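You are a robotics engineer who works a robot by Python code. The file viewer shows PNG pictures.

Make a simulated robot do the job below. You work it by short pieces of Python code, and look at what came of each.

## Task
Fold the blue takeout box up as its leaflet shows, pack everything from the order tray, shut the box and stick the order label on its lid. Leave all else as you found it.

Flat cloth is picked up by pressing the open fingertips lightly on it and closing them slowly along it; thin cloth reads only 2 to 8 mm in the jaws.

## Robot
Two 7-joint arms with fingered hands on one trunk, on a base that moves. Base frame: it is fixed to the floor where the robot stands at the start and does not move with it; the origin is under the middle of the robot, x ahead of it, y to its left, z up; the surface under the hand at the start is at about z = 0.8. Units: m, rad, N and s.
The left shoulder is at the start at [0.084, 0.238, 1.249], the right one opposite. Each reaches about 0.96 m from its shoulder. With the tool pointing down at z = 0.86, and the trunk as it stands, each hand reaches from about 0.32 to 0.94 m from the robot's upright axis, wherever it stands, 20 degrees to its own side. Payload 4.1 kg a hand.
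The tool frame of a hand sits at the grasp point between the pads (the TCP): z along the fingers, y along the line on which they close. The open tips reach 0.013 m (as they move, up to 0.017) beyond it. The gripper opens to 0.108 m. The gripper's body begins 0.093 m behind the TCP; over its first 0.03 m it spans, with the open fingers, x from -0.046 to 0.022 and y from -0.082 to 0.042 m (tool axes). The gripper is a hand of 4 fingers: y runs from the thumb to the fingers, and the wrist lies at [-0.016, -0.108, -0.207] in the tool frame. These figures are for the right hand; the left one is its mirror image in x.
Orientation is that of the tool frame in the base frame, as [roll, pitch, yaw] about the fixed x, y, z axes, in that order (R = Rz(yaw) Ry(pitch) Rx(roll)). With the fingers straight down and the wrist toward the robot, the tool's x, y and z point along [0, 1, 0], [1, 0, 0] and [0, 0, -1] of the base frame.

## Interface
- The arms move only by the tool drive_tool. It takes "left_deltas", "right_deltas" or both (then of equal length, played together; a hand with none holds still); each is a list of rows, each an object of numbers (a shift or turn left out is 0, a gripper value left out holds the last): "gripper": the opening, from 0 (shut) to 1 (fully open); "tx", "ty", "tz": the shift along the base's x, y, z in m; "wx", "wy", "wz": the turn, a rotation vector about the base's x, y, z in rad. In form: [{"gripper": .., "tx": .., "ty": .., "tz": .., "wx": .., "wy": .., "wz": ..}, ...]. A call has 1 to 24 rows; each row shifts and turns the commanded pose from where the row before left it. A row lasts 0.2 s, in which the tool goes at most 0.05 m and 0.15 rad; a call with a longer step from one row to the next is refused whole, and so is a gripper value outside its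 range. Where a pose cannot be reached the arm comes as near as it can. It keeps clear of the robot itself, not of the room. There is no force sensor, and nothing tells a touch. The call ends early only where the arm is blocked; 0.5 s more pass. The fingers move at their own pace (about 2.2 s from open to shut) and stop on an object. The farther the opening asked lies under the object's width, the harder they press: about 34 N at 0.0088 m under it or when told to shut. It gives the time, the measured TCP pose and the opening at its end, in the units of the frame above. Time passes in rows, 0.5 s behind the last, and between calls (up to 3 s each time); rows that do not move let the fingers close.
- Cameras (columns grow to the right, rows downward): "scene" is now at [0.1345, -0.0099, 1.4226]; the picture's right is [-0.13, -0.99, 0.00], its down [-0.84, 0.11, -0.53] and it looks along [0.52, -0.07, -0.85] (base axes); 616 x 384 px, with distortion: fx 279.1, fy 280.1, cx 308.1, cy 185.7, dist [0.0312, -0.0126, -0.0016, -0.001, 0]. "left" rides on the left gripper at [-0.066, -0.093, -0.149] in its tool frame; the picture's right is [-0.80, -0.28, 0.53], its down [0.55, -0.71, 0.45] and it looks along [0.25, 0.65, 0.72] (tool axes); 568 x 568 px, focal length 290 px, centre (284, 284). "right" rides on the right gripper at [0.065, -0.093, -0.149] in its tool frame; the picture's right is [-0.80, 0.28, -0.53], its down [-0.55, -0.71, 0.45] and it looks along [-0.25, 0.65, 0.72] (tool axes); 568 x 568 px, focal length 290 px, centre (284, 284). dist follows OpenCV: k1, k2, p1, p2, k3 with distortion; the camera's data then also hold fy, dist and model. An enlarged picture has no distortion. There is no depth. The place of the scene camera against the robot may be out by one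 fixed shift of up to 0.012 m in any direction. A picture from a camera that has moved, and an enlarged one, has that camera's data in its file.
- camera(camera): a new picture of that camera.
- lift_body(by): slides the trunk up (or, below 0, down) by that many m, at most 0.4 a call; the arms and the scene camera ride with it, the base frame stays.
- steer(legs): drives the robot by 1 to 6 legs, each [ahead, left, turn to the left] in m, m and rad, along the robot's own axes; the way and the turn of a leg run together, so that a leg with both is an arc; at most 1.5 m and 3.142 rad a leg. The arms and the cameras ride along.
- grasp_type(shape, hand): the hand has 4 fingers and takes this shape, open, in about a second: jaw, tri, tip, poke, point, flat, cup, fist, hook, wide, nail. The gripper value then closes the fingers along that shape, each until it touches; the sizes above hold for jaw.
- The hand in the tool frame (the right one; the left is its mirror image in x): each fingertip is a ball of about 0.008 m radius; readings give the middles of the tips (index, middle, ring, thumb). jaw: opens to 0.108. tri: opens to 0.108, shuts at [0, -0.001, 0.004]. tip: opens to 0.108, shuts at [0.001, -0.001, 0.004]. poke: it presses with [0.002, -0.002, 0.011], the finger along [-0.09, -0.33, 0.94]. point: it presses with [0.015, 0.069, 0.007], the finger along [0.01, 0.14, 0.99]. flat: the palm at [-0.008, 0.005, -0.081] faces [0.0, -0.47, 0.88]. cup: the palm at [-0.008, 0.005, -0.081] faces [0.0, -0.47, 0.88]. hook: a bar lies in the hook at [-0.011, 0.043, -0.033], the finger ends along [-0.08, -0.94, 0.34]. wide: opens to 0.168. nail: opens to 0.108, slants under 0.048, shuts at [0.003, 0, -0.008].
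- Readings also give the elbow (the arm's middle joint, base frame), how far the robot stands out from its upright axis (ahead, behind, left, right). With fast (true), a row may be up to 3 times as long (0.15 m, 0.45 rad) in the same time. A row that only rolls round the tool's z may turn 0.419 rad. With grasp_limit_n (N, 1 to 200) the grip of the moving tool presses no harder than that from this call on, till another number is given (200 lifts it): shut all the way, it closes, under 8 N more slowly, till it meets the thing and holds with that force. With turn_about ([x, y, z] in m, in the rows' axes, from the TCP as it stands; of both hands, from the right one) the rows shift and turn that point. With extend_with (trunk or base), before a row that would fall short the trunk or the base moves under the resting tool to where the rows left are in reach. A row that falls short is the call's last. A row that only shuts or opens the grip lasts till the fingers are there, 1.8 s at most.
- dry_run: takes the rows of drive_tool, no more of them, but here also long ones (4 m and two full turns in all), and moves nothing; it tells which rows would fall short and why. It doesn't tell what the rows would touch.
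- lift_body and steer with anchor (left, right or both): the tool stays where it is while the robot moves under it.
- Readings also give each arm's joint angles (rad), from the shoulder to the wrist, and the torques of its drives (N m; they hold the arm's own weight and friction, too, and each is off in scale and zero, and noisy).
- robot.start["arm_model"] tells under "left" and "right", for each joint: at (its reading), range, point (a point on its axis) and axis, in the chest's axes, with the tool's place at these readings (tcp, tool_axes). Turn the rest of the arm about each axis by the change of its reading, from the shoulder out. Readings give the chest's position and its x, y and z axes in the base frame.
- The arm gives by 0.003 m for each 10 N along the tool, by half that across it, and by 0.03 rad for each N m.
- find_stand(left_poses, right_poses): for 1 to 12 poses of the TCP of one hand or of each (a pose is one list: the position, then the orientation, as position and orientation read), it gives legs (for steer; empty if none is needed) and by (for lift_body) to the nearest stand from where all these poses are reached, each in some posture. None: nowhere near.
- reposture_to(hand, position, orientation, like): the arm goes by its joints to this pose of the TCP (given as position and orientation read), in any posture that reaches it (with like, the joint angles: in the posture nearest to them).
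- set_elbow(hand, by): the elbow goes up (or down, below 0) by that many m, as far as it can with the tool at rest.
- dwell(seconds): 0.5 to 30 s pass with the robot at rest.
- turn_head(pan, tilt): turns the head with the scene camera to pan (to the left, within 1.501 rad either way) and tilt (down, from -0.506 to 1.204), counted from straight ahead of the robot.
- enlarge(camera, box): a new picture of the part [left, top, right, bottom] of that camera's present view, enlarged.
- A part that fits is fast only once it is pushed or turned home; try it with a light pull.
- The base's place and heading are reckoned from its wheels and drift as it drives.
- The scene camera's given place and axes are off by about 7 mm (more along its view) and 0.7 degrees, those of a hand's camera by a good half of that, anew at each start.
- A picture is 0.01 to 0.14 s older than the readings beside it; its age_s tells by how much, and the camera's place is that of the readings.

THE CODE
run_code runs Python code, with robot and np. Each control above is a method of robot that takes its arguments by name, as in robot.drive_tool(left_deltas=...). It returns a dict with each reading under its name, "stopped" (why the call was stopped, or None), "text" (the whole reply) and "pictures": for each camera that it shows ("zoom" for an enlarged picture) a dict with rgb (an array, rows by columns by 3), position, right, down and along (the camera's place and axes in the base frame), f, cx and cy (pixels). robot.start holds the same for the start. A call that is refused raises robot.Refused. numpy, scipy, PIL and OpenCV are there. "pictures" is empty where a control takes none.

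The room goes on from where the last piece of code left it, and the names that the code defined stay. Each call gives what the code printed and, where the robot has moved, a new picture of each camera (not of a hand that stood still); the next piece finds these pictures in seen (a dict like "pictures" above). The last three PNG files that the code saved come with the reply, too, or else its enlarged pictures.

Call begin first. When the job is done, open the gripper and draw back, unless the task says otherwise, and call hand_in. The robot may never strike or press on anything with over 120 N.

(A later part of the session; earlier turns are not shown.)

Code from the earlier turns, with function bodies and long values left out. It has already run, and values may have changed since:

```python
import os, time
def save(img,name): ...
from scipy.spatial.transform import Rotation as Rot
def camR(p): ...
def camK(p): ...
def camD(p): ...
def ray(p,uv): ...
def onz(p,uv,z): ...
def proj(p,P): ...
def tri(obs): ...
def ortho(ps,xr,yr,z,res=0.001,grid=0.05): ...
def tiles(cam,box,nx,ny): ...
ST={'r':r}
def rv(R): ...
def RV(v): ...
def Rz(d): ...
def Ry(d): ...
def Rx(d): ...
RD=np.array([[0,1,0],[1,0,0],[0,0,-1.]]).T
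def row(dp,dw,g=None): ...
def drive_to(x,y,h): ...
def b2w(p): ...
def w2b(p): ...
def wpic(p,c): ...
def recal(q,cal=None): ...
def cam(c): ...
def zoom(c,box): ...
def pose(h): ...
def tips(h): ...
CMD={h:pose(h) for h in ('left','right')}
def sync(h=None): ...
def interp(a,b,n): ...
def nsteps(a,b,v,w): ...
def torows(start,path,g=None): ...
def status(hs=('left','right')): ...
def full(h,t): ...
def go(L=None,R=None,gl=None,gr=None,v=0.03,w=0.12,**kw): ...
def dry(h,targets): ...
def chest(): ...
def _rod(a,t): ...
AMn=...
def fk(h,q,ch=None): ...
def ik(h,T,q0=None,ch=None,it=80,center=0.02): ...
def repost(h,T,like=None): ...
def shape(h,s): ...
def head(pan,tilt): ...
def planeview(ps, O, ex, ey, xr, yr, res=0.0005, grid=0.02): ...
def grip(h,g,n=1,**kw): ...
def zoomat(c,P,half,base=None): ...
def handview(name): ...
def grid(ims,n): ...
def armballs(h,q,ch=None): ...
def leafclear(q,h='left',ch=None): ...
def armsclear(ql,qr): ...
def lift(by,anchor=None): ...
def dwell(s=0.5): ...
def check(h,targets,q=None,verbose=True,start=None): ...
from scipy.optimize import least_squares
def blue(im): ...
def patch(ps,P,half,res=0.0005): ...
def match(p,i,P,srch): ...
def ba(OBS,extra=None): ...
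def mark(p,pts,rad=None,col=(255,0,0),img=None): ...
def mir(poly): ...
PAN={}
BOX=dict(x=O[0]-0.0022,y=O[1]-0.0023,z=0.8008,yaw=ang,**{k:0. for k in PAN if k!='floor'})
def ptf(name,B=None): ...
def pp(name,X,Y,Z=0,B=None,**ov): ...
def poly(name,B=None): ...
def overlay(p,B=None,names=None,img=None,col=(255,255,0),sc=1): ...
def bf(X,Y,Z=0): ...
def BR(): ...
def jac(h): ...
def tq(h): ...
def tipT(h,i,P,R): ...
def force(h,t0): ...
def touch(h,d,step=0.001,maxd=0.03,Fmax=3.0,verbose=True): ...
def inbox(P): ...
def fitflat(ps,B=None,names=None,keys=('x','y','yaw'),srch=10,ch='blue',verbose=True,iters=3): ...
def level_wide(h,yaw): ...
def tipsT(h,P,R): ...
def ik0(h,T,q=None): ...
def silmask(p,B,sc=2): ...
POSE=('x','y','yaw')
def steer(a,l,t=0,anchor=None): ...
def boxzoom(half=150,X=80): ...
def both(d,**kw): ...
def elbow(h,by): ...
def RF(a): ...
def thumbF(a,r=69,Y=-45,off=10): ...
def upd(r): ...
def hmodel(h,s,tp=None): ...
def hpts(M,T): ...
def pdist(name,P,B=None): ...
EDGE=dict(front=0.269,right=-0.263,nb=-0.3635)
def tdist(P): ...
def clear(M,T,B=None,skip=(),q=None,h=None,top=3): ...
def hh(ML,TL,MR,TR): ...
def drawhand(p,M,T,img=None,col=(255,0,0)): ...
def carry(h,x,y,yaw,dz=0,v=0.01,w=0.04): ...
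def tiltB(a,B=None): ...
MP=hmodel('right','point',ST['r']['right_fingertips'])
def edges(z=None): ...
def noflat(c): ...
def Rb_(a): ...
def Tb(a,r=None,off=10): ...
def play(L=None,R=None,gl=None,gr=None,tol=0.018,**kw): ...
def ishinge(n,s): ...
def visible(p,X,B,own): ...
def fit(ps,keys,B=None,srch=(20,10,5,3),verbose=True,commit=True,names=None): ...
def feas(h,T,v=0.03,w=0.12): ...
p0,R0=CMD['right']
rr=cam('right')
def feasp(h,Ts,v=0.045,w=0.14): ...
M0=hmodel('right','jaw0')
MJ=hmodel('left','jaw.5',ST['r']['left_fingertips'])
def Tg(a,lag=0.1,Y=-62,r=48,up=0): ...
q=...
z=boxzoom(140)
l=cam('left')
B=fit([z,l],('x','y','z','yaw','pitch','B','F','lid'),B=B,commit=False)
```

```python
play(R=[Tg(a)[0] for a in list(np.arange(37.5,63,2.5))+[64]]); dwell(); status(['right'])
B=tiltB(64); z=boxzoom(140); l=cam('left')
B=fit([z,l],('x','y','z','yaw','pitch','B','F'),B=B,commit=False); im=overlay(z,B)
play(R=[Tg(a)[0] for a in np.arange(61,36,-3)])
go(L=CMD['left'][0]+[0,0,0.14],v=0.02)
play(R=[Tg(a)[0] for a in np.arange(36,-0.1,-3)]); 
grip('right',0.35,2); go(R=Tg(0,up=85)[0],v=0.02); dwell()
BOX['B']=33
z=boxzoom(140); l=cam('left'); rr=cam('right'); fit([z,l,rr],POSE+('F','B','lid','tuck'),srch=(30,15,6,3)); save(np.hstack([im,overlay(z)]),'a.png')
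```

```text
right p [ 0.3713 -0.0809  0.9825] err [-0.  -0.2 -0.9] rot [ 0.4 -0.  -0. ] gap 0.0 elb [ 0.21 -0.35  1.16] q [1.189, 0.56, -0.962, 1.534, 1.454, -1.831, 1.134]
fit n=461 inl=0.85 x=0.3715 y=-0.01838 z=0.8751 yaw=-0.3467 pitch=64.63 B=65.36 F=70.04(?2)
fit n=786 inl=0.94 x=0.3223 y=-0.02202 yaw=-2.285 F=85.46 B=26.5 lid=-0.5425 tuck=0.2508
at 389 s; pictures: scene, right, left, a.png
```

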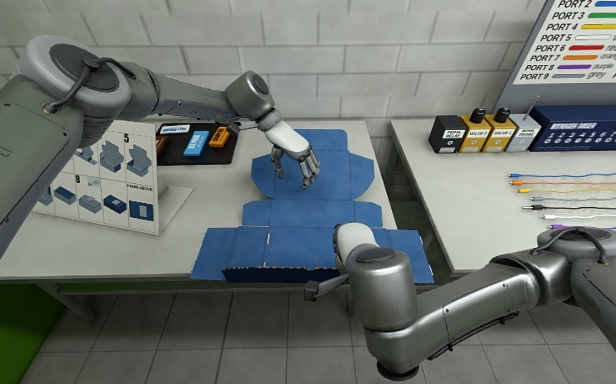

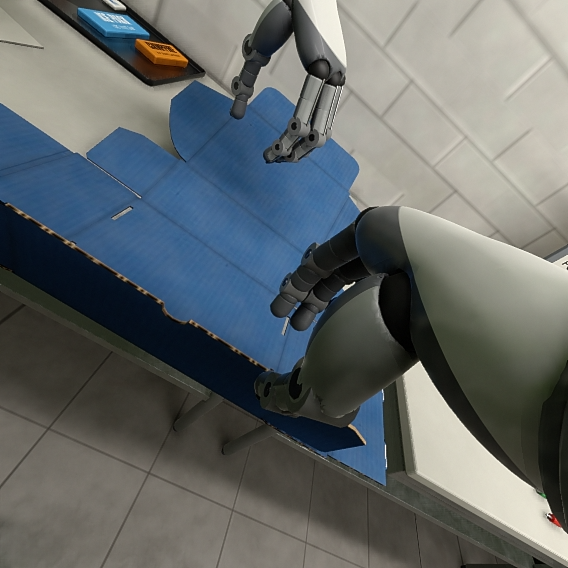

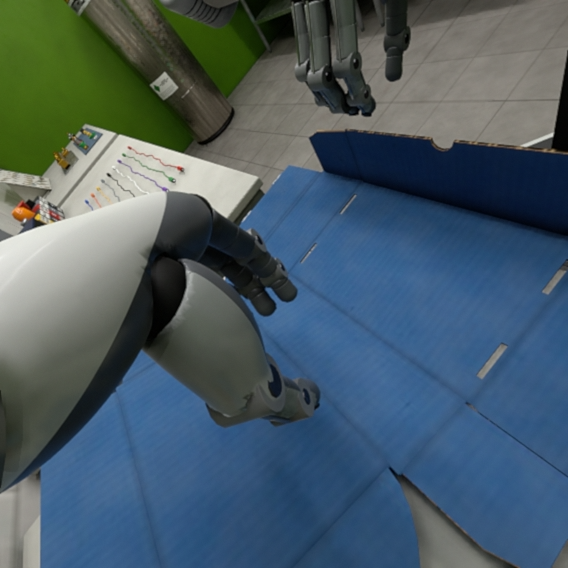

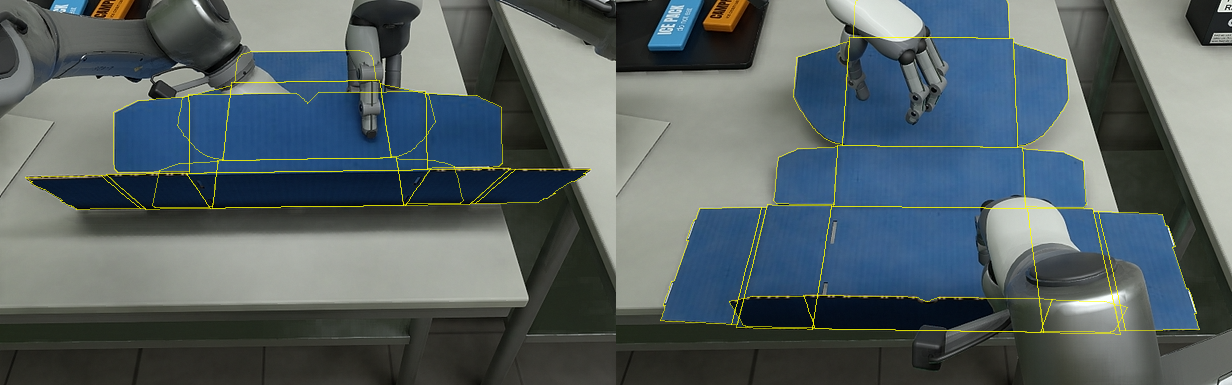

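```python
from scipy.optimize import minimize
def alld(M,T,B,names,q=None,h=None,ch=None):
    P=hpts(M,T); r=M[1]
    if q is not None:
        ab=armballs(h,q,ch)[4:13]; P=np.vstack([P,[c for c,_ in ab]]); r=np.r_[r,[x for _,x in ab]]
    return np.array([(tdist(P) if n=='table' else pdist(n,P,B))-r for n in names])
def planpose(h,M,ti,contact,Rpref,q0,B,names,x0=None,marg=0.012,ch=None,wpref=1.0,wq=1.0,extra=None,cn=(),bounds=None,xpref=None,wx=None):
    """optimise joint angles (and contact parameters x) so that tip ti is at contact(x)"""
    m=AMn[h]; ch=ch or chest(); x0=np.zeros(0) if x0 is None else np.array(x0,float); xpref=x0 if xpref is None else np.array(xpref,float)
    wx=np.ones(len(x0))*0.02 if wx is None else np.array(wx)
    near=np.linalg.norm(M[0]-M[0][ti],axis=1)
    def f(v):
        q=v[:7]; x=v[7:]; p,R,P,A=fk(h,q,ch); tip=p+R@M[0][ti]
        D=alld(M,(p,R),B,names,q,h,ch); mg=np.full(D.shape,marg)
        mg[:,:len(near)]=np.minimum(marg,near*0.22)[None]; 
        for j,n in enumerate(names):
            if n in cn: D[j,ti]=1
        e=[(tip-contact(x))*2000,np.maximum(mg-D,0).ravel()*700,rv(R@Rpref.T)*wpref,(q-q0)*wq*0.7,(x-xpref)*wx,
           np.maximum(np.abs(q-m['rng'].mean(1))-(np.ptp(m['rng'],axis=1)/2-0.2),0)*30,[max(0.35-q[1],0)*10,max(0.6-q[3],0)*20]]
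        if h=='left': e.append([max(0.05-leafclear(q,'left',ch),0)*500])
        if extra: e.append(extra(q,(p,R),x))
        return np.concatenate(e)
    lo=np.r_[m['rng'][:,0],[b[0] for b in bounds or []]]; hi=np.r_[m['rng'][:,1],[b[1] for b in bounds or []]]
    s=least_squares(f,np.clip(np.r_[q0,x0],lo+1e-4,hi-1e-4),bounds=(lo,hi),x_scale=np.r_[np.ones(7),np.ones(len(x0))*100],max_nfev=40)
    q=s.x[:7]; x=s.x[7:]; p,R,P,A=fk(h,q,ch)
    return q,x,(contact(x)-R@M[0][ti],R),s.cost
def ypr(R):
    return np.round(Rot.from_matrix(R@RD.T).as_euler('ZYX',degrees=True))
MP=hmodel('right','point')
ch0=chest(); chs=(ch0[0]*[0,1,1]+[-0.08,0,0.05],ch0[1])
NB=['B','lid','tuck','dR','eBR','SR','IR','table']
t=time.time()
for byaw in (0,-20):
    Bs=dict(BOX,x=0.375,y=0.0,yaw=byaw); best=None
    for R0 in (Rz(110)@Ry(-40)@RD,Rz(110)@Ry(-40)@Rx(50)@RD,Rz(110)@Ry(-40)@Rx(-50)@RD):
        B=dict(Bs,B=26.5); con=lambda x:pp('lid',x[0],x[1],-10,B)
        q0=ik('right',(con([220,-100]),Rz(byaw)@R0),[0.8,0.9,-0.9,1.7,1.6,-0.8,-0.4],ch=chs)[0]
        q,x,T,c=planpose('right',MP,0,con,Rz(byaw)@R0,q0,B,NB,x0=[220,-100],xpref=[180,-60],ch=chs,wpref=0.3,wq=0.2,cn=('lid','dR','B'),bounds=[(170,300),(-180,0)])
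        print(byaw,round(c,1),np.round(q,2),np.round(x),ypr(T[1]),clear(MP,T,B,skip=['idxtip']),round(time.time()-t))
```

```text
0 628.0 [ 0.72  0.35 -0.13  0.77  1.6  -1.56 -1.89] [ 181. -115.] [105. -29. -14.] [(-8, 'ring1', 'dR'), (3, 'idx2', 'lid'), (11, 'idx2', 'B')] 2
0 13.9 [ 1.13  0.36 -0.88  0.93  1.15 -1.53 -1.67] [ 284. -142.] [130.  32.  -4.] [(-3, 'idx2', 'dR'), (11, 'ring1', 'lid'), (12, 'ring1', 'tuck')] 4
0 7.6 [ 0.55  0.4  -0.63  1.76  0.48 -1.5  -1.32] [ 196. -127.] [104.  37. -32.] [(-2, 'idx2', 'dR'), (3, 'idx2', 'lid'), (21, 'idx2', 'B')] 7
-20 6.7 [ 0.6   0.42 -0.84  1.83  0.42 -1.66 -1.22] [184. -63.] [112.  48. -25.] [(-2, 'idx2', 'lid'), (9, 'idx2', 'B'), (42, 'idx2', 'table')] 9
-20 5.5 [ 0.86  0.62 -0.4   0.6   1.79 -1.64 -0.85] [ 300. -173.] [54. -4. 42.] [(3, 'idx2', 'dR'), (58, 'idx2', 'lid'), (66, 'idx2', 'tuck')] 10
-20 7.5 [ 0.72  0.88 -1.24  2.08  0.43 -1.33  0.03] [ 184. -127.] [ 61.  27. -33.] [(-2, 'idx2', 'dR'), (3, 'idx2', 'lid'), (10, 'idx2', 'B')] 12
at 389 s; pictures: none, as the robot has not moved
```

```python
def pdist(name,P,B=None,side=0):
    R,t=ptf(name,B); L=(P-t)@R*1000; Q=np.array(PAN[name][3],float); A=Q; Bq=np.roll(Q,-1,0); E=Bq-A
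    D=L[:,None,:2]-A[None]; tt=np.clip((D*E).sum(2)/(E*E).sum(1),0,1); d=np.linalg.norm(D-tt[...,None]*E,axis=2).min(1)
    y=L[:,1:2]; cond=((A[:,1]>y)!=(Bq[:,1]>y)); xi=A[:,0]+(y-A[:,1])*E[:,0]/np.where(E[:,1]==0,1e-9,E[:,1])
    ins=(cond&(L[:,0:1]<xi)).sum(1)%2==1; zz=L[:,2]+0.8
    out=np.sqrt(np.where(ins,0,d)**2+zz**2)
    if side: out=np.where(ins&(zz*side<0),-np.abs(zz),out)
    return out/1000-0.0008
SIDE={}
def alld(M,T,B,names,q=None,h=None,ch=None):
    P=hpts(M,T); r=M[1]
    if q is not None:
        ab=armballs(h,q,ch)[4:13]; P=np.vstack([P,[c for c,_ in ab]]); r=np.r_[r,[x for _,x in ab]]
    out=[]
    for n in names:
        if n=='table': out.append(tdist(P)-r); continue
        d=pdist(n,P,B)
        if n in SIDE:
            k=len(M[1])-8; d[:k]=pdist(n,P[:k],B,SIDE[n])
        out.append(d-r)
    return np.array(out)
def cl2(M,T,B,names,ti=None,q=None,h=None,ch=None,top=3):
    D=alld(M,T,B,names,q,h,ch); N=list(M[2])+['arm']*9
    if ti is not None: D[:,ti]=np.where(np.array(names)=='table',D[:,ti],9)
    return sorted([(round(D[j].min()*1000),N[D[j].argmin()],n) for j,n in enumerate(names)])[:top]
SIDE={'B':-1,'lid':-1,'dR':-1,'tuck':-1,'eBR':-1}
KEY=[(26,275,-172),(35,270,-168),(45,255,-155),(55,230,-125),(65,205,-95),(75,192,-75),(90,185,-60),(105,180,-55),(120,178,-50),(133,176,-50)]
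for byaw in (0,-15):
    Bs=dict(BOX,x=0.375,y=0.0,yaw=byaw); q=None; Rp=Rz(105+byaw/2)@Ry(-42)@RD
    for a,X,Y in KEY:
        B=dict(Bs,B=a); con=lambda x:pp('lid',X,Y,-10,B)
        if q is None: q=ik('right',(con(0)-Rp@MP[0][0],Rp),[0.8,0.9,-0.9,1.7,1.6,-0.8,-0.4],ch=chs)[0]
        q,x,T,c=planpose('right',MP,0,con,Rp,q,B,NB,ch=chs,wpref=1,wq=1,cn=('lid','dR','B','eBR'))
        print(byaw,a,round(c,1),np.round(q,2),ypr(T[1]),cl2(MP,T,B,NB,0,q,'right',chs))
```

```text
0 26 7.3 [ 0.68  0.3   0.35  0.58  1.6  -1.57 -0.07] [21. 10. 94.] [(-1, 'idx2', 'dR'), (12, 'wrist', 'table'), (61, 'ring2', 'eBR')]
0 35 3.4 [ 0.66  0.34  0.24  0.59  1.81 -1.66  0.33] [ 33.  23. 115.] [(2, 'idx2', 'dR'), (12, 'wrist', 'table'), (54, 'ring2', 'eBR')]
0 45 20.5 [ 0.71  0.33  0.28  0.55  1.7  -1.81  0.1 ] [ 37.  14. 105.] [(0, 'thumbtip', 'dR'), (28, 'wrist', 'table'), (45, 'ring2', 'eBR')]
0 55 29.8 [ 0.73  0.28  0.29  0.51  1.67 -1.81 -0.85] [ 40. -28.  73.] [(2, 'idx2', 'dR'), (13, 'wrist', 'table'), (18, 'idx2', 'lid')]
0 65 0.4 [ 0.94  0.36 -0.4   0.6   1.76 -1.81 -1.19] [ 86. -20.  35.] [(4, 'idx2', 'lid'), (7, 'idx2', 'dR'), (42, 'idx2', 'B')]
0 75 0.1 [ 0.8   0.35 -0.3   0.74  1.84 -1.77 -1.54] [100. -38.  13.] [(5, 'idx2', 'lid'), (12, 'idx1', 'dR'), (27, 'idx2', 'B')]
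0 90 0.0 [ 0.72  0.35 -0.31  0.86  1.92 -1.75 -1.62] [108. -43.   5.] [(7, 'idx2', 'lid'), (19, 'idx2', 'B'), (23, 'idx1', 'dR')]
0 105 0.0 [ 0.65  0.35 -0.31  0.96  1.95 -1.74 -1.63] [110. -46.   2.] [(8, 'idx2', 'lid'), (14, 'idx2', 'B'), (21, 'th2', 'eBR')]
0 120 0.0 [ 0.59  0.35 -0.32  1.04  1.96 -1.72 -1.63] [111. -47.   1.] [(8, 'idx2', 'lid'), (12, 'idx2', 'B'), (16, 'th2', 'eBR')]
0 133 0.0 [ 0.59  0.36 -0.38  1.07  1.94 -1.74 -1.69] [120. -43.  -4.] [(9, 'idx2', 'lid'), (11, 'idx2', 'B'), (17, 'th2', 'eBR')]
-15 26 11.9 [ 0.64  0.41  0.36  0.56  1.73 -1.6  -1.88] [ 72. -53.  -4.] [(-3, 'idx2', 'dR'), (12, 'wrist', 'table'), (63, 'idx2', 'lid')]
-15 35 1.7 [ 0.63  0.39  0.35  0.6   1.7  -1.77 -0.56] [ 28. -15.  80.] [(2, 'idx2', 'dR'), (12, 'wrist', 'table'), (59, 'idx2', 'lid')]
-15 45 0.5 [ 0.61  0.38  0.28  0.65  1.8  -1.81 -0.89] [ 35. -33.  68.] [(4, 'idx2', 'dR'), (12, 'wrist', 'table'), (46, 'idx2', 'lid')]
-15 55 0.2 [ 0.64  0.41  0.05  0.74  1.86 -1.81 -1.33] [ 68. -46.  34.] [(4, 'idx2', 'dR'), (17, 'idx2', 'lid'), (52, 'wrist', 'table')]
-15 65 0.0 [ 0.63  0.37 -0.02  0.91  1.79 -1.81 -1.53] [ 94. -45.   8.] [(5, 'idx2', 'lid'), (7, 'idx2', 'dR'), (39, 'idx2', 'B')]
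-15 75 0.0 [ 0.58  0.35 -0.06  1.01  1.81 -1.77 -1.56] [101. -45.   3.] [(7, 'idx2', 'lid'), (17, 'idx1', 'dR'), (27, 'idx2', 'B')]
-15 90 0.0 [ 0.52  0.35 -0.12  1.13  1.85 -1.73 -1.54] [104. -46.   1.] [(8, 'idx2', 'lid'), (20, 'idx2', 'B'), (28, 'idx1', 'dR')]
-15 105 0.0 [ 0.45  0.35 -0.15  1.24  1.86 -1.68 -1.51] [104. -46.   1.] [(9, 'idx2', 'lid'), (15, 'idx2', 'B'), (29, 'th2', 'eBR')]
-15 120 0.0 [ 0.39  0.35 -0.17  1.33  1.86 -1.63 -1.49] [103. -46.   1.] [(9, 'idx2', 'lid'), (12, 'idx2', 'B'), (23, 'th2', 'eBR')]
-15 133 0.0 [ 0.36  0.35 -0.19  1.37  1.83 -1.62 -1.49] [104. -44.   0.] [(9, 'idx2', 'lid'), (11, 'idx2', 'B'), (17, 'th2', 'eBR')]
at 389 s; pictures: none, as the robot has not moved
```

```python
go(L=([0.36,0.16,1.05],Rz(-80)@RD)); sync('left')
def wallT(Y=-40,r=48,up=0,name='F'):
    R,t=ptf('F'); return (pp('F',-84.5-r-up,Y,2.5),R@Ry(-90)@RD)
go(R=wallT(up=85)); sync('right'); go(R=wallT(up=85)); go(R=wallT(),v=0.02)
grip('right',0.0,3,grasp_limit_n=20)
carry('right',0.385,0.0,-15); status(['right'])
grip('right',0.35,2); go(R=wallT(up=100),v=0.02)
go(R=([0.3,-0.3,1.0],Rz(70)@Ry(-20)@RD)); shape('right','point')
steer(0.2,-0.08); head(0.1,0.9); dwell(); sync()
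z=boxzoom(170); l=cam('left'); rr=cam('right'); fit([z,l,rr],POSE+('F','B','lid'),srch=(30,15,6,3)); save(overlay(z),'a.png'); status(); print(leafclear(ST['r']['left_joint angles']))
```

```text
right p [ 0.2909 -0.0174  0.8506] err [-0.9 -1.   1.8] rot [-0.3  0.1  0.2] gap 0.0003 elb [ 0.14 -0.34  1.02] q [0.84, 0.442, -1.424, 2.049, 0.175, -1.862, 1.864]
base [-0.0262 -0.0865] -0.003
fit n=891 inl=0.90 x=0.385 y=-0.008933 yaw=-20.17 F=88.24 B=29.03 lid=-3.081
left p [0.5631 0.0785 1.0514] err [0. 0. 0.] rot [0. 0. 0.] gap 0.0542 elb [0.33 0.38 1.42] q [1.911, 1.14, -2.281, 1.759, -0.278, 0.559, 1.728]
right p [ 0.5055 -0.383   1.0029] err [0. 0. 0.] rot [0. 0. 0.] gap 0.0 elb [ 0.2  -0.66  1.35] q [1.552, 1.564, -2.204, 1.95, 0.194, 0.545, 0.976]
0.21154115788417477
at 411 s; pictures: scene, right, left, a.png
```

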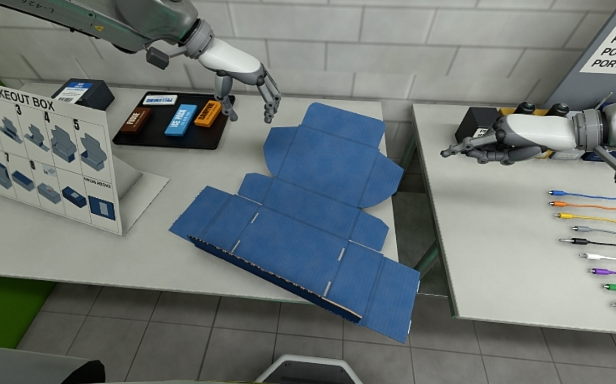

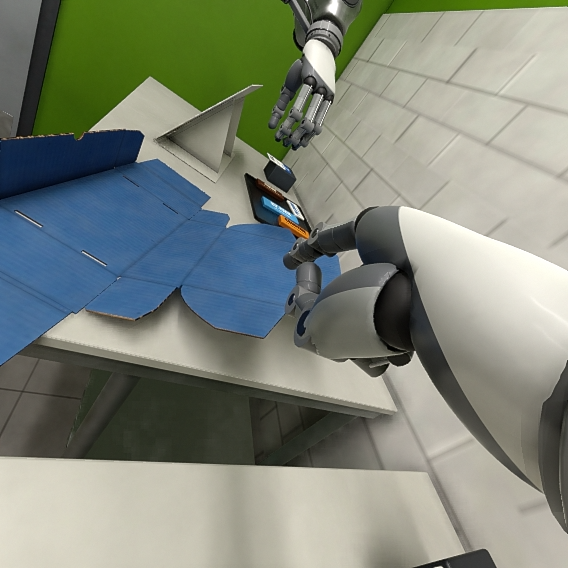

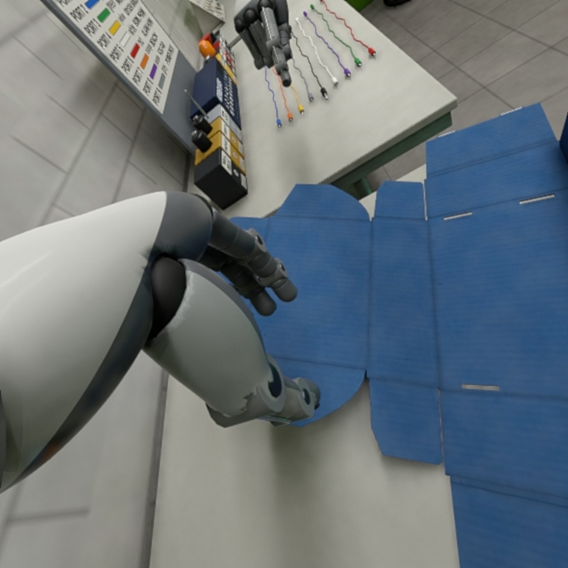

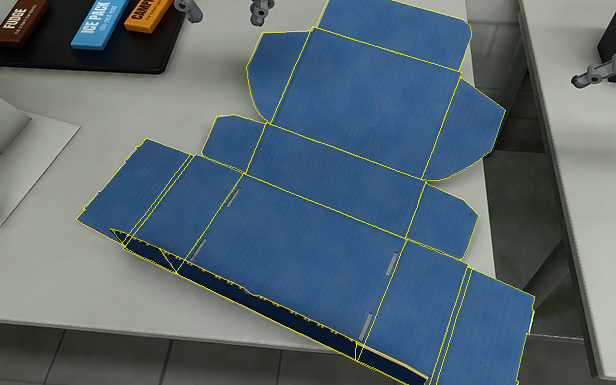

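```python
EDGE.update(right=-0.272,nb=-0.38)
MP=hmodel('right','point',ST['r']['right_fingertips']); MJ=hmodel('left','jaw.5',ST['r']['left_fingertips'])
ALL=list(PAN)+['table']; SIDE={}
for ry,X,Y in ((-90,-15,30),(-75,-15,30),(-65,-12,25)):
    TL=(bf(X,Y,15),BR()@Rz(ry)@RD); ql,ep,er,P=ik0('left',TL)
    print(ry,np.round(ql,2),leafclear(ql).round(3),[cl2(MJ,TL,dict(BOX,B=a),['F','eFL','B','lid','tuck','dL'],None,ql,'left',top=2) for a in (95,105)])
TL=(bf(-15,30,15),BR()@Rz(-75)@RD); ql=ik0('left',TL)[0]
SIDE={'B':-1,'lid':-1,'dR':-1,'tuck':-1,'eBR':-1}
KEY=[(29,275,-180),(35,272,-178),(45,262,-172),(55,240,-150),(62,220,-118),(70,200,-90),(80,190,-68),(90,185,-55),(100,180,-50)]
RP_=Rz(98)@Ry(-46)@RD; q=ST['r']['right_joint angles']
for a,X,Y in KEY:
    B=dict(BOX,B=a); T=tipT('right',0,pp('lid',X,Y,-10,B),RP_); q,ep,er,P=ik('right',T,q,center=0.002)
    print(a,np.round(q,2),round(ep,3),cl2(MP,T,B,NB,0,q,'right'),hh(MJ,TL,MP,T)[0])
print(feasp('right',[tipT('right',0,pp('lid',275,-215,-20),RP_)]+[tipT('right',0,pp('lid',X,Y,-10,B=None,**{}) if False else pp('lid',X,Y,-10,dict(BOX,B=a)),RP_) for a,X,Y in KEY]))
```

```text
-90 [ 1.43  0.9  -2.24  1.91 -0.5   0.27  1.32] 0.136 [[(24, 'wrist', 'dL'), (27, 'wrist', 'lid')], [(-16, 'wrist', 'dL'), (-10, 'wrist', 'lid')]]
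-75 [ 1.41  0.94 -2.26  2.   -0.49  0.05  1.48] 0.141 [[(43, 'ring1', 'B'), (43, 'ring1', 'lid')], [(12, 'wrist', 'dL'), (15, 'wrist', 'lid')]]
-65 [ 1.42  0.94 -2.29  2.05 -0.49 -0.11  1.6 ] 0.146 [[(33, 'ring1', 'B'), (35, 'ring1', 'lid')], [(18, 'ring1', 'lid'), (20, 'ring1', 'B')]]
29 [ 0.97  0.7  -1.94  0.62  0.36  1.61  0.73] 0.0 [(3, 'idx2', 'dR'), (42, 'th1', 'table'), (69, 'idx2', 'lid')] 268
35 [ 0.96  0.79 -1.79  0.8   0.23  1.51  0.76] 0.0 [(4, 'idx2', 'dR'), (59, 'th1', 'table'), (67, 'idx2', 'lid')] 259
45 [ 0.93  0.9  -1.68  1.04  0.13  1.36  0.79] 0.0 [(5, 'idx2', 'dR'), (61, 'idx2', 'lid'), (81, 'wrist', 'table')] 239
55 [ 0.89  0.95 -1.6   1.23  0.07  1.21  0.81] 0.0 [(6, 'idx2', 'dR'), (40, 'idx2', 'lid'), (76, 'idx2', 'eBR')] 200
62 [ 0.86  0.92 -1.55  1.31  0.03  1.11  0.83] 0.0 [(7, 'idx2', 'dR'), (13, 'idx2', 'lid'), (52, 'idx2', 'B')] 161
70 [ 0.83  0.88 -1.52  1.36 -0.01  1.02  0.84] 0.0 [(7, 'idx2', 'lid'), (12, 'idx2', 'dR'), (32, 'idx2', 'B')] 123
80 [ 0.8   0.86 -1.49  1.41 -0.04  0.94  0.86] 0.0 [(8, 'idx2', 'lid'), (21, 'idx1', 'dR'), (22, 'idx2', 'B')] 94
90 [ 0.78  0.84 -1.46  1.45 -0.08  0.89  0.87] 0.0 [(8, 'idx2', 'lid'), (17, 'idx2', 'B'), (30, 'idx1', 'dR')] 72
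100 [ 0.75  0.83 -1.44  1.49 -0.11  0.85  0.88] 0.0 [(9, 'idx2', 'lid'), (13, 'idx2', 'B'), (34, 'th2', 'dR')] 55
ok
at 411 s; pictures: scene
```

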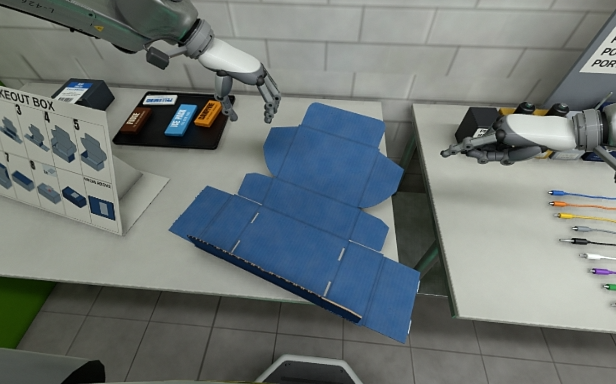

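```python
go(L=(bf(-15,30,130),TL[1])); sync('left'); go(L=(bf(-15,30,130),TL[1])); go(L=bf(-15,30,22),v=0.025); tl0=tq('left')
print(touch('left',[0,0,-1],Fmax=13,verbose=False),force('left',tl0),leafclear(ST['r']['left_joint angles']))
go(R=tipT('right',0,pp('lid',275,-225,40),RP_)); sync('right'); go(R=tipT('right',0,pp('lid',275,-215,-18),RP_),v=0.02); go(R=tipT('right',0,pp('lid',275,-180,-16),RP_),v=0.015)
KEY=np.array(KEY,float)
def TB_(a,off=10): return tipT('right',0,pp('lid',np.interp(a,KEY[:,0],KEY[:,1]),np.interp(a,KEY[:,0],KEY[:,2]),-off,dict(BOX,B=a)),RP_)
play(R=[TB_(a) for a in np.arange(29,62.1,1.5)]); dwell(); status(['right'])
BOX['B']=60; z=boxzoom(170); l=cam('left'); rr=cam('right'); fit([z,l,rr],POSE+('B','lid','dR','tuck'),srch=(30,15,6,3)); save(np.hstack([overlay(z),overlay(rr)[100:485]]),'a.png')
```

```text
True [  0.4047  -2.7311 -13.5688] 0.14251160125054702
right p [ 0.5154 -0.2192  0.8636] err [ 0.6  0.1 -0.5] rot [ 0.1 -0.   0.1] gap 0.1038 elb [ 0.35 -0.56  1.17] q [1.127, 0.929, -2.012, 1.417, 0.428, 1.112, 0.534]
fit n=756 inl=0.83 x=0.3852 y=-0.008803 yaw=-20.14 B=59.58 lid=1.483 dR=1.149 tuck=2.03
at 431 s; pictures: scene, right, left, a.png
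```

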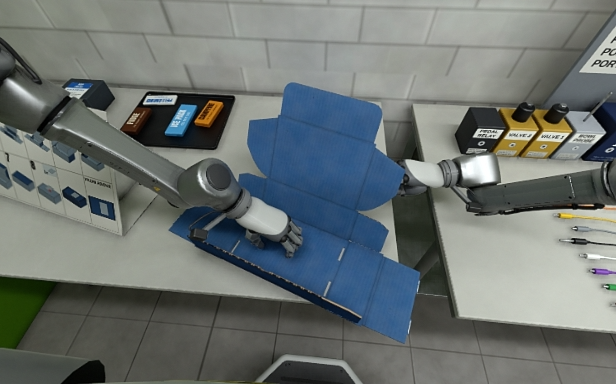

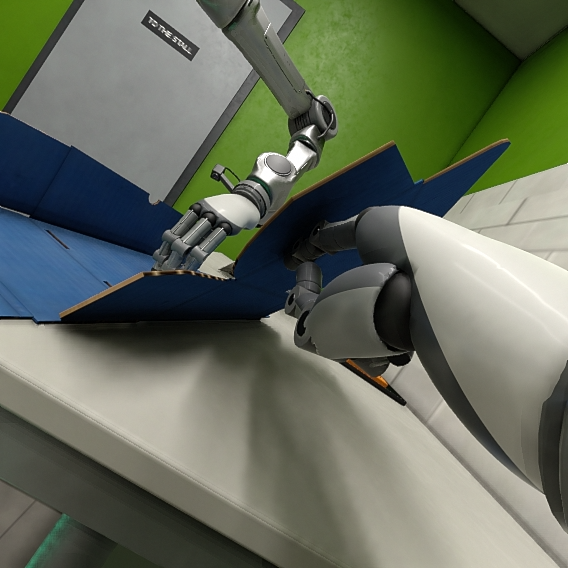

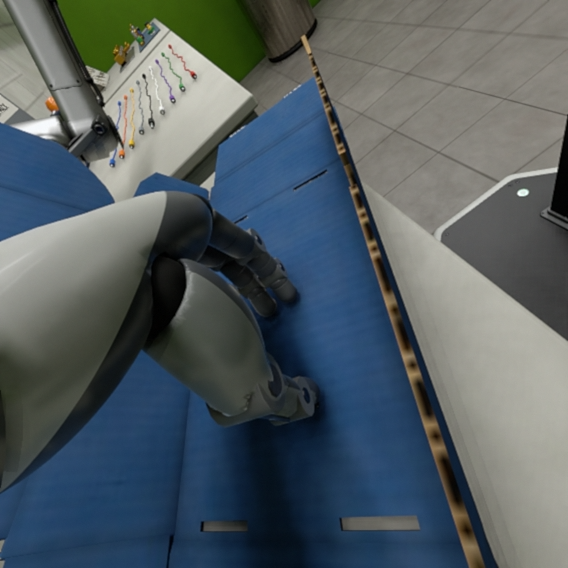

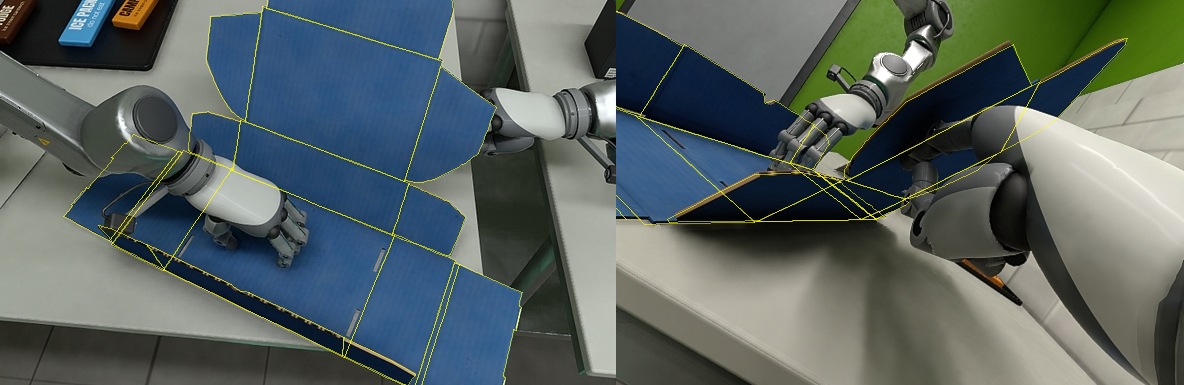

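```python
play(R=[TB_(a) for a in np.arange(64,100.1,2)]); dwell(); status(['right'])
BOX['B']=98; head(0.0,0.75); dwell(); z=zoomat('scene',bf(40,0,120),170); l=cam('left'); rr=cam('right'); fit([z,l,rr],POSE+('B','lid','dR','tuck'),srch=(30,15,6,3)); save(np.hstack([overlay(z),overlay(rr)[100:485]]),'a.png')
play(R=[TB_(a) for a in np.arange(97,74,-3)])
MPL=hmodel('left','point'); SIDE={}
for ry,pt,rl in ((-60,-30,0),(-50,-25,0),(-60,-20,15),(-60,-20,-15)):
    RL=BR()@Rz(ry)@Ry(pt)@Rx(rl)@RD; T=(bf(-95,-35,12)-RL@MPL[0][0],RL); ql,ep,er,P=ik0('left',T)
    print(ry,pt,rl,np.round(ql,2),round(ep,3),leafclear(ql).round(3),cl2(MPL,T,dict(BOX,B=133,lid=5),ALL,0,ql,'left',top=4),feasp('left',[CMD['left'][0]+[0,0,0.12],(T[0]+[0,0,0.12],RL),T]))
SIDE={'B':-1,'lid':-1,'dR':-1,'tuck':-1,'eBR':-1}; q=ST['r']['right_joint angles']
for a in (100,115,130,138):
    B=dict(BOX,B=a,lid=0,dR=0,tuck=0); T2=tipT('right',0,pp('B',158,-45,-10,B),RP_); q,ep,er,P=ik0('right',T2,q); print(a,cl2(MP,T2,B,ALL,0,q,'right',top=4))
```

```text
right p [ 0.464  -0.1257  0.8485] err [1.7 1.3 0.3] rot [-0.1  0.2 -0.3] gap 0.1037 elb [ 0.35 -0.55  1.14] q [1.077, 0.871, -1.939, 1.644, 0.475, 0.82, 0.431]
fit n=762 inl=0.86 x=0.3854 y=-0.008014 yaw=-20.11 B=100.3 lid=0.6098 dR=-0.5525 tuck=0.7817
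-60 -30 0 [ 0.11  1.13 -1.16  2.   -0.53  0.32  0.96] 0.0 0.165 [(-10, 'ring1', 'F'), (3, 'th2', 'table'), (8, 'ring2', 'floor'), (27, 'palm', 'eFL')] ok
-50 -25 0 [ 0.01  1.15 -1.09  2.09 -0.85  0.12  1.31] 0.0 0.211 [(-5, 'ring1', 'F'), (5, 'idxtip', 'table'), (20, 'idx2', 'floor'), (50, 'palm', 'eFL')] ok
-60 -20 15 [ 0.37  1.25 -1.45  2.13 -1.42 -0.13  1.8 ] 0.0 0.224 [(-7, 'ring1', 'F'), (5, 'idxtip', 'table'), (21, 'idx2', 'floor'), (59, 'ring1', 'lid')] ok
-60 -20 -15 [ 0.62  1.2  -1.64  2.   -0.44  0.32  1.24] 0.0 0.14 [(-19, 'palm', 'F'), (-4, 'palm', 'eFL'), (5, 'idxtip', 'table'), (5, 'ring2', 'floor')] ok
100 [(9, 'idx2', 'B'), (10, 'idx2', 'lid'), (36, 'th2', 'eBR'), (38, 'th1', 'table')]
115 [(9, 'idx2', 'B'), (11, 'idx2', 'lid'), (29, 'th2', 'eBR'), (35, 'th1', 'table')]
130 [(8, 'idx2', 'B'), (12, 'idx2', 'lid'), (19, 'th2', 'eBR'), (27, 'th1', 'table')]
138 [(7, 'th2', 'B'), (12, 'idx2', 'lid'), (12, 'th2', 'eBR'), (20, 'th1', 'SR')]
at 441 s; pictures: scene, right, a.png
```

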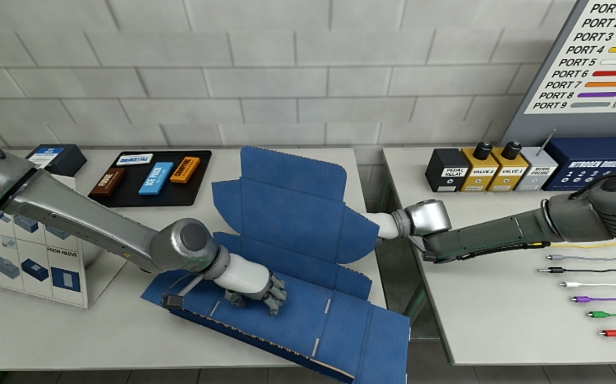

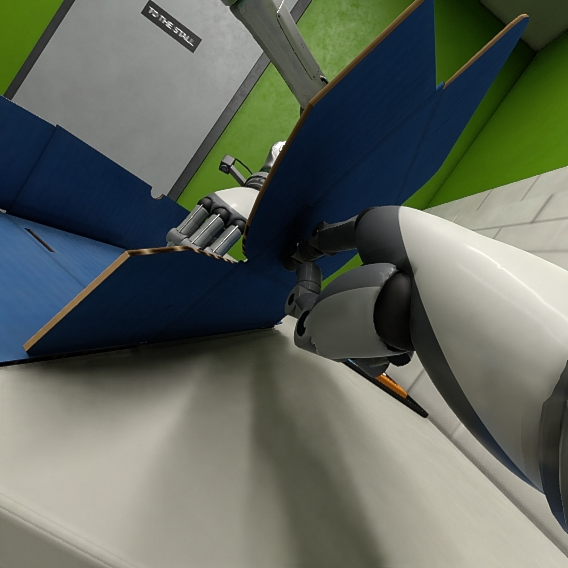

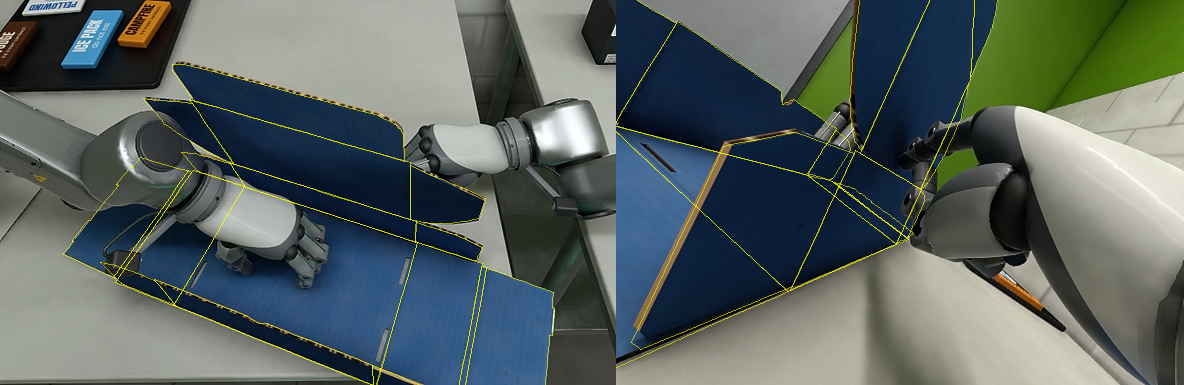

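```python
SIDE={}
go(L=CMD['left'][0]+[-0.02,0,0.13],v=0.025); shape('left','point'); dwell(); sync('left'); MPL=hmodel('left','point',ST['r']['left_fingertips'])
RL=BR()@Rz(-42)@Ry(-25)@Rx(5)@RD; T=tipT('left',0,bf(-96,-35,13),RL); ql=ik0('left',T)[0]
print(cl2(MPL,T,dict(BOX,B=133,lid=3),ALL,0,ql,'left',top=4))
go(L=(T[0]+BR()@[-0.015,0,0.13],RL)); go(L=T[0]+BR()@[-0.012,0,0],v=0.02); sync('left'); go(L=T,v=0.01); status(['left'])
def TB2(a): return tipT('right',0,pp('lid',np.interp(a,[76,100,115],[192,175,160]),np.interp(a,[76,100,115],[-72,-50,-42]),-10,dict(BOX,B=a,lid=0)),RP_)
play(R=[TB2(a) for a in np.arange(78,112.1,2)]); dwell()
BOX['B']=111; z=zoomat('scene',bf(0,0,100),170); l=cam('left'); rr=cam('right'); B=fit([z,l,rr],POSE+('B','lid','tuck','pitch','z'),commit=False); save(np.hstack([overlay(z,B),overlay(rr,B)[100:485]]),'a.png')
```

```text
[(6, 'idxtip', 'table'), (6, 'ring1', 'F'), (22, 'idx2', 'floor'), (73, 'palm', 'eFL')]
left p [0.2687 0.0548 0.7875] err [0.8 0.7 0.8] rot [ 0.2  0.1 -0. ] gap 0.1037 elb [0.23 0.47 1.13] q [0.759, 1.164, -2.091, 2.129, -1.414, -0.686, 2.098]
Traceback (most recent call last):
  File "code62", line 9, in <module>
    BOX['B']=111; z=zoomat('scene',bf(0,0,100),170); l=cam('left'); rr=cam('right'); B=fit([z,l,rr],POSE+('B','lid','tuck','pitch','z'),commit=False); save(np.hstack([overlay(z,B),overlay(rr,B)[100:485]]),'a.png')
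                                                                                       ~~~^^^^^^^^^^^^^^^^^^^^^^^^^^^^^^^^^^^^^^^^^^^^^^^^^^^^^^^^^^^
  File "code49", line 66, in fit
    s=least_squares(f,np.array([B[k] for k in keys],float),loss='cauchy',f_scale=max(0.8,sr/4),x_scale=scale,max_nfev=25)
                                ~^^^
KeyError: 'pitch'
at 454 s; pictures: scene, right, left, 796_zoom.png
```

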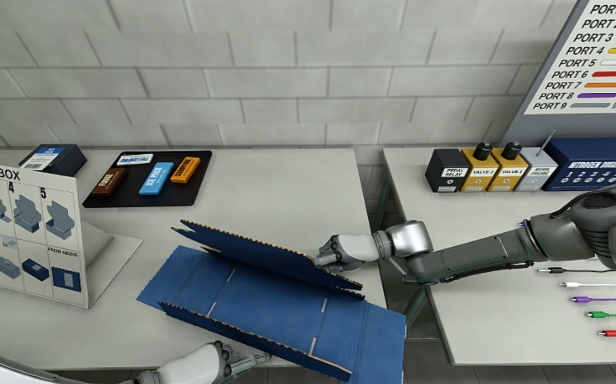

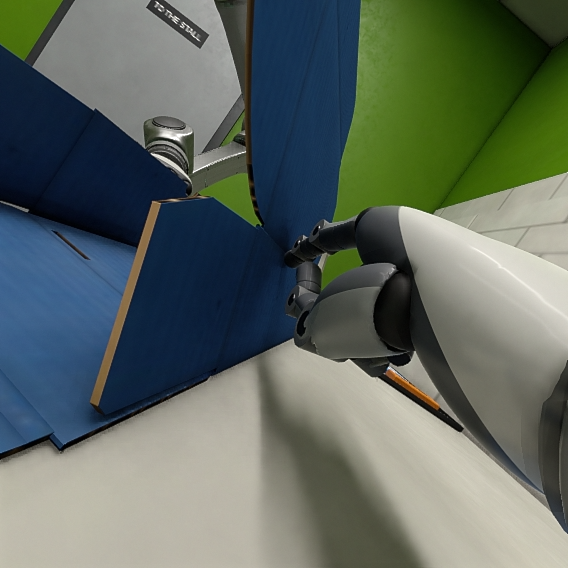

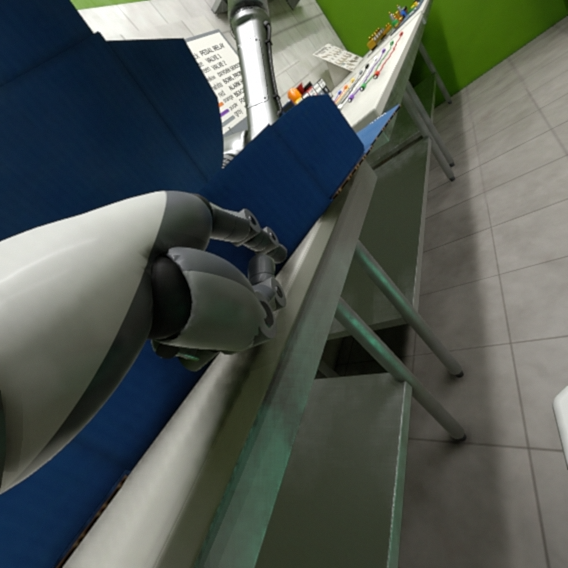

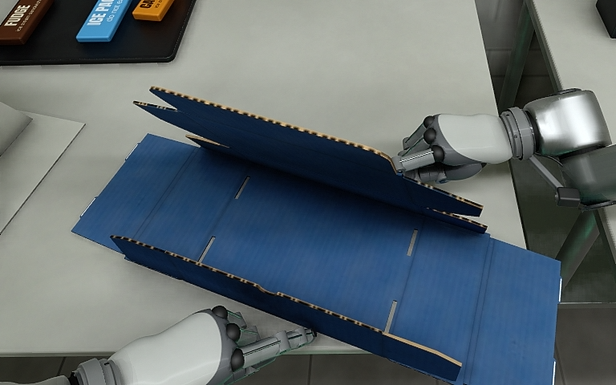

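```python
BOX.update(pitch=0.,roll=0.)
B=fit([z,l,rr],POSE+('B','lid','tuck','pitch','z'),commit=False); BOX.update(x=B['x'],y=B['y'],yaw=B['yaw'])
play(R=[TB2(a) for a in np.arange(114,130.1,2)]); dwell()
BOX['B']=129; z=zoomat('scene',bf(0,0,100),170); l=cam('left'); rr=cam('right'); B=fit([z,l,rr],POSE+('B','lid','tuck','pitch','z'),commit=False); im=overlay(z,B)
play(R=[TB2(a) for a in np.arange(127,72,-3)]); dwell(1)
BOX['B']=86; z=zoomat('scene',bf(40,0,120),170); l=cam('left'); rr=cam('right'); fit([z,l,rr],POSE+('B','lid','tuck','F','dR','dL'),srch=(30,15,6,3)); save(np.hstack([im,overlay(z)]),'a.png')
```

```text
fit n=710 inl=0.86 x=0.3854 y=0.0005547 yaw=-19.26 B=111.1 lid=-2.217 tuck=1.404 pitch=-0.6837 z=0.8022
fit n=741 inl=0.80 x=0.3872 y=0.003526 yaw=-18.8 B=129.7 lid=-0.8685 tuck=-0.05023 pitch=-0.367 z=0.8014
fit n=877 inl=0.83 x=0.3875 y=0.003526 yaw=-18.69 B=92.36 lid=-0.5199 tuck=-0.2967 F=91.77 dR=-0.8555 dL=-0.7387
at 463 s; pictures: scene, right, a.png
```

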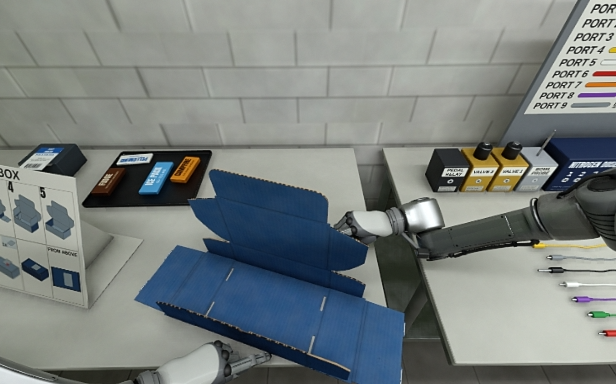

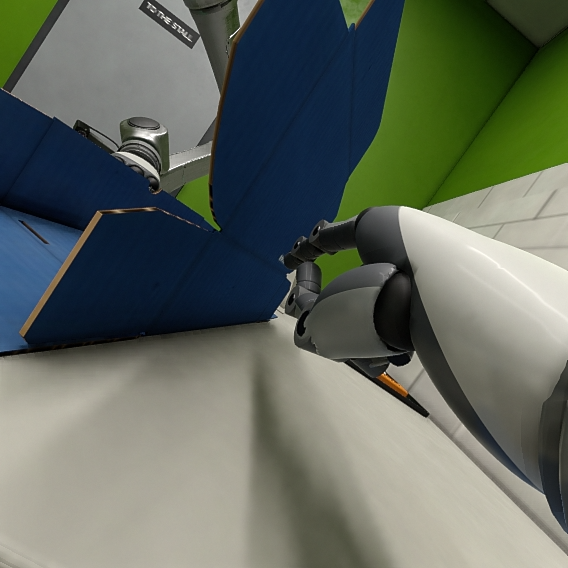

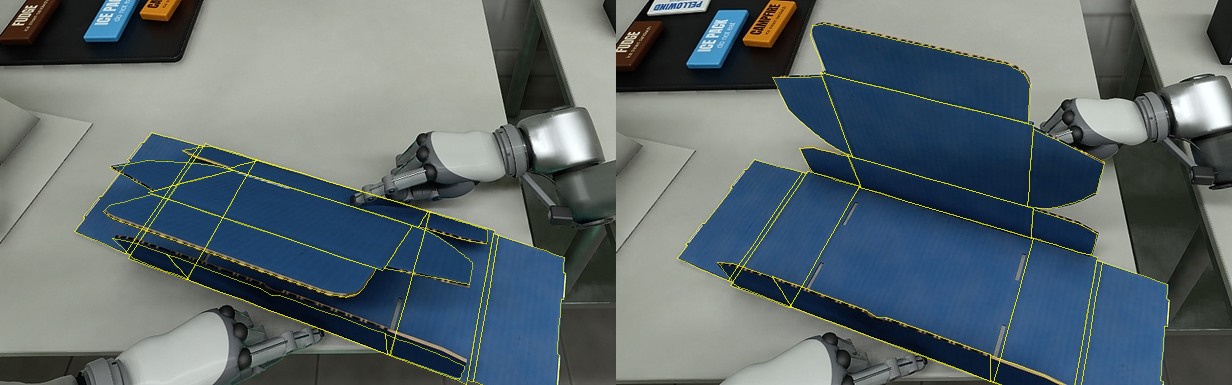

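```python
go(L=CMD['left'][0]+BR()@[-0.02,0,0.0],v=0.01); go(L=CMD['left'][0]+[0,0,0.14]); shape('left','jaw'); grip('left',0.5); sync('left')
RH=BR()@Rz(-75)@RD
go(L=(bf(-12,55,140),RH)); dwell(); sync('left')
z=zoomat('scene',bf(40,0,120),170); l=cam('left'); rr=cam('right'); fit([z,l,rr],POSE+('B','lid','F'))
go(L=(bf(-12,55,140),RH)); go(L=bf(-12,55,22),v=0.025); tl0=tq('left')
print(touch('left',[0,0,-1],Fmax=13,verbose=False),force('left',tl0),leafclear(ST['r']['left_joint angles']))
MJ=hmodel('left','jaw.5',ST['r']['left_fingertips']); MP=hmodel('right','point',ST['r']['right_fingertips'])
def earpt(name,e,rho=62,zz=30,off=10,B=None):
    s=1 if name[2]=='L' else -1; fb=1 if name[1]=='B' else -1
    return pp(name,fb*(84.5+zz),s*(124+rho),-off,dict(B or BOX,**{name:e}))
def planpath(h,M,ti,states,names,cn,other=None,q=None,verbose=True,**kw):
    q=np.array(ST['r'][h+'_joint angles']) if q is None else q; out=[]; first=True
    def extra(q,T,x):
        if other is None: return [0]
        a=hpts(M,T); b=hpts(*other); D=np.linalg.norm(a[:,None]-b[None],axis=2)-M[1][:,None]-other[0][1][None]
        return np.maximum(0.015-D.min(1),0)*500
    for lab,B,P,Rp in states:
        if first: q=ik(h,(P-Rp@M[0][ti],Rp),q,center=0.003)[0]; first=False
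        q,x,T,c=planpose(h,M,ti,lambda x:P,Rp,q,B,names,cn=cn,extra=extra,**kw); out.append((lab,T,q))
        if verbose: print(lab,round(c,1),np.round(q,1),ypr(BR().T@T[1]),cl2(M,T,B,names,ti,q,h),hh(M,T,*other)[0] if other else '',round(leafclear(q),2) if h=='left' else '')
    return out
NR=['floor','F','B','lid','tuck','dR','eBR','eFR','SR','IR','table']
SIDE={}
sts=[(e,dict(BOX,eBR=e),earpt('eBR',e),BR()@Rz(np.interp(e,[0,60,130],[112,100,78]))@Ry(-18)@RD) for e in (-10,0,20,40,60,80,100,115,130)]
PL=planpath('right',MP,0,sts,NR,('eBR',),other=(MJ,pose('left')),wpref=2,wq=0.5)
```

```text
fit n=838 inl=0.79 x=0.3874 y=0.003051 yaw=-18.64 B=92.6 lid=-0.7539 F=91.74
True [  0.761    1.9064 -15.0739] 0.13207366128861384
-10 0.0 [ 1.1  1.1 -2.   1.8  0.1  0.5  0.7] [112. -18.  -0.] [(4, 'idx2', 'eBR'), (24, 'idxtip', 'table'), (38, 'idx2', 'SR')] 190 
0 0.0 [ 1.1  1.1 -2.   1.8  0.1  0.5  0.7] [112. -18.   0.] [(6, 'idx2', 'eBR'), (23, 'idxtip', 'table'), (33, 'idx2', 'SR')] 189 
20 0.0 [ 1.1  1.2 -2.   1.9  0.1  0.4  0.7] [108. -18.   0.] [(10, 'idx2', 'eBR'), (22, 'idxtip', 'table'), (30, 'idx2', 'SR')] 183 
40 0.0 [ 1.   1.2 -1.9  2.   0.1  0.2  0.7] [105. -18.   1.] [(12, 'idx2', 'eBR'), (21, 'idxtip', 'table'), (29, 'idx2', 'SR')] 170 
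60 0.0 [ 0.8  1.2 -1.8  2.1  0.1  0.1  0.7] [101. -18.   1.] [(13, 'idx2', 'eBR'), (21, 'idxtip', 'table'), (28, 'idx2', 'SR')] 154 
80 0.0 [ 0.7  1.2 -1.6  2.2  0.  -0.1  0.7] [ 95. -18.   1.] [(13, 'idx2', 'eBR'), (20, 'idxtip', 'table'), (27, 'ring1', 'dR')] 134 
100 0.0 [ 0.6  1.1 -1.6  2.2 -0.  -0.2  0.8] [ 90. -17.   1.] [(13, 'idx2', 'eBR'), (16, 'ring1', 'dR'), (20, 'idxtip', 'table')] 113 
115 0.0 [ 0.5  1.1 -1.5  2.2 -0.1 -0.4  0.9] [ 83. -18.   0.] [(12, 'idx2', 'eBR'), (14, 'ring1', 'dR'), (20, 'idxtip', 'table')] 97 
130 0.0 [ 0.5  1.  -1.4  2.2 -0.3 -0.5  1. ] [ 78. -19.  -1.] [(11, 'idx2', 'eBR'), (12, 'ring1', 'dR'), (18, 'ring1', 'B')] 83
at 481 s; pictures: scene, left, 825_zoom.png
```

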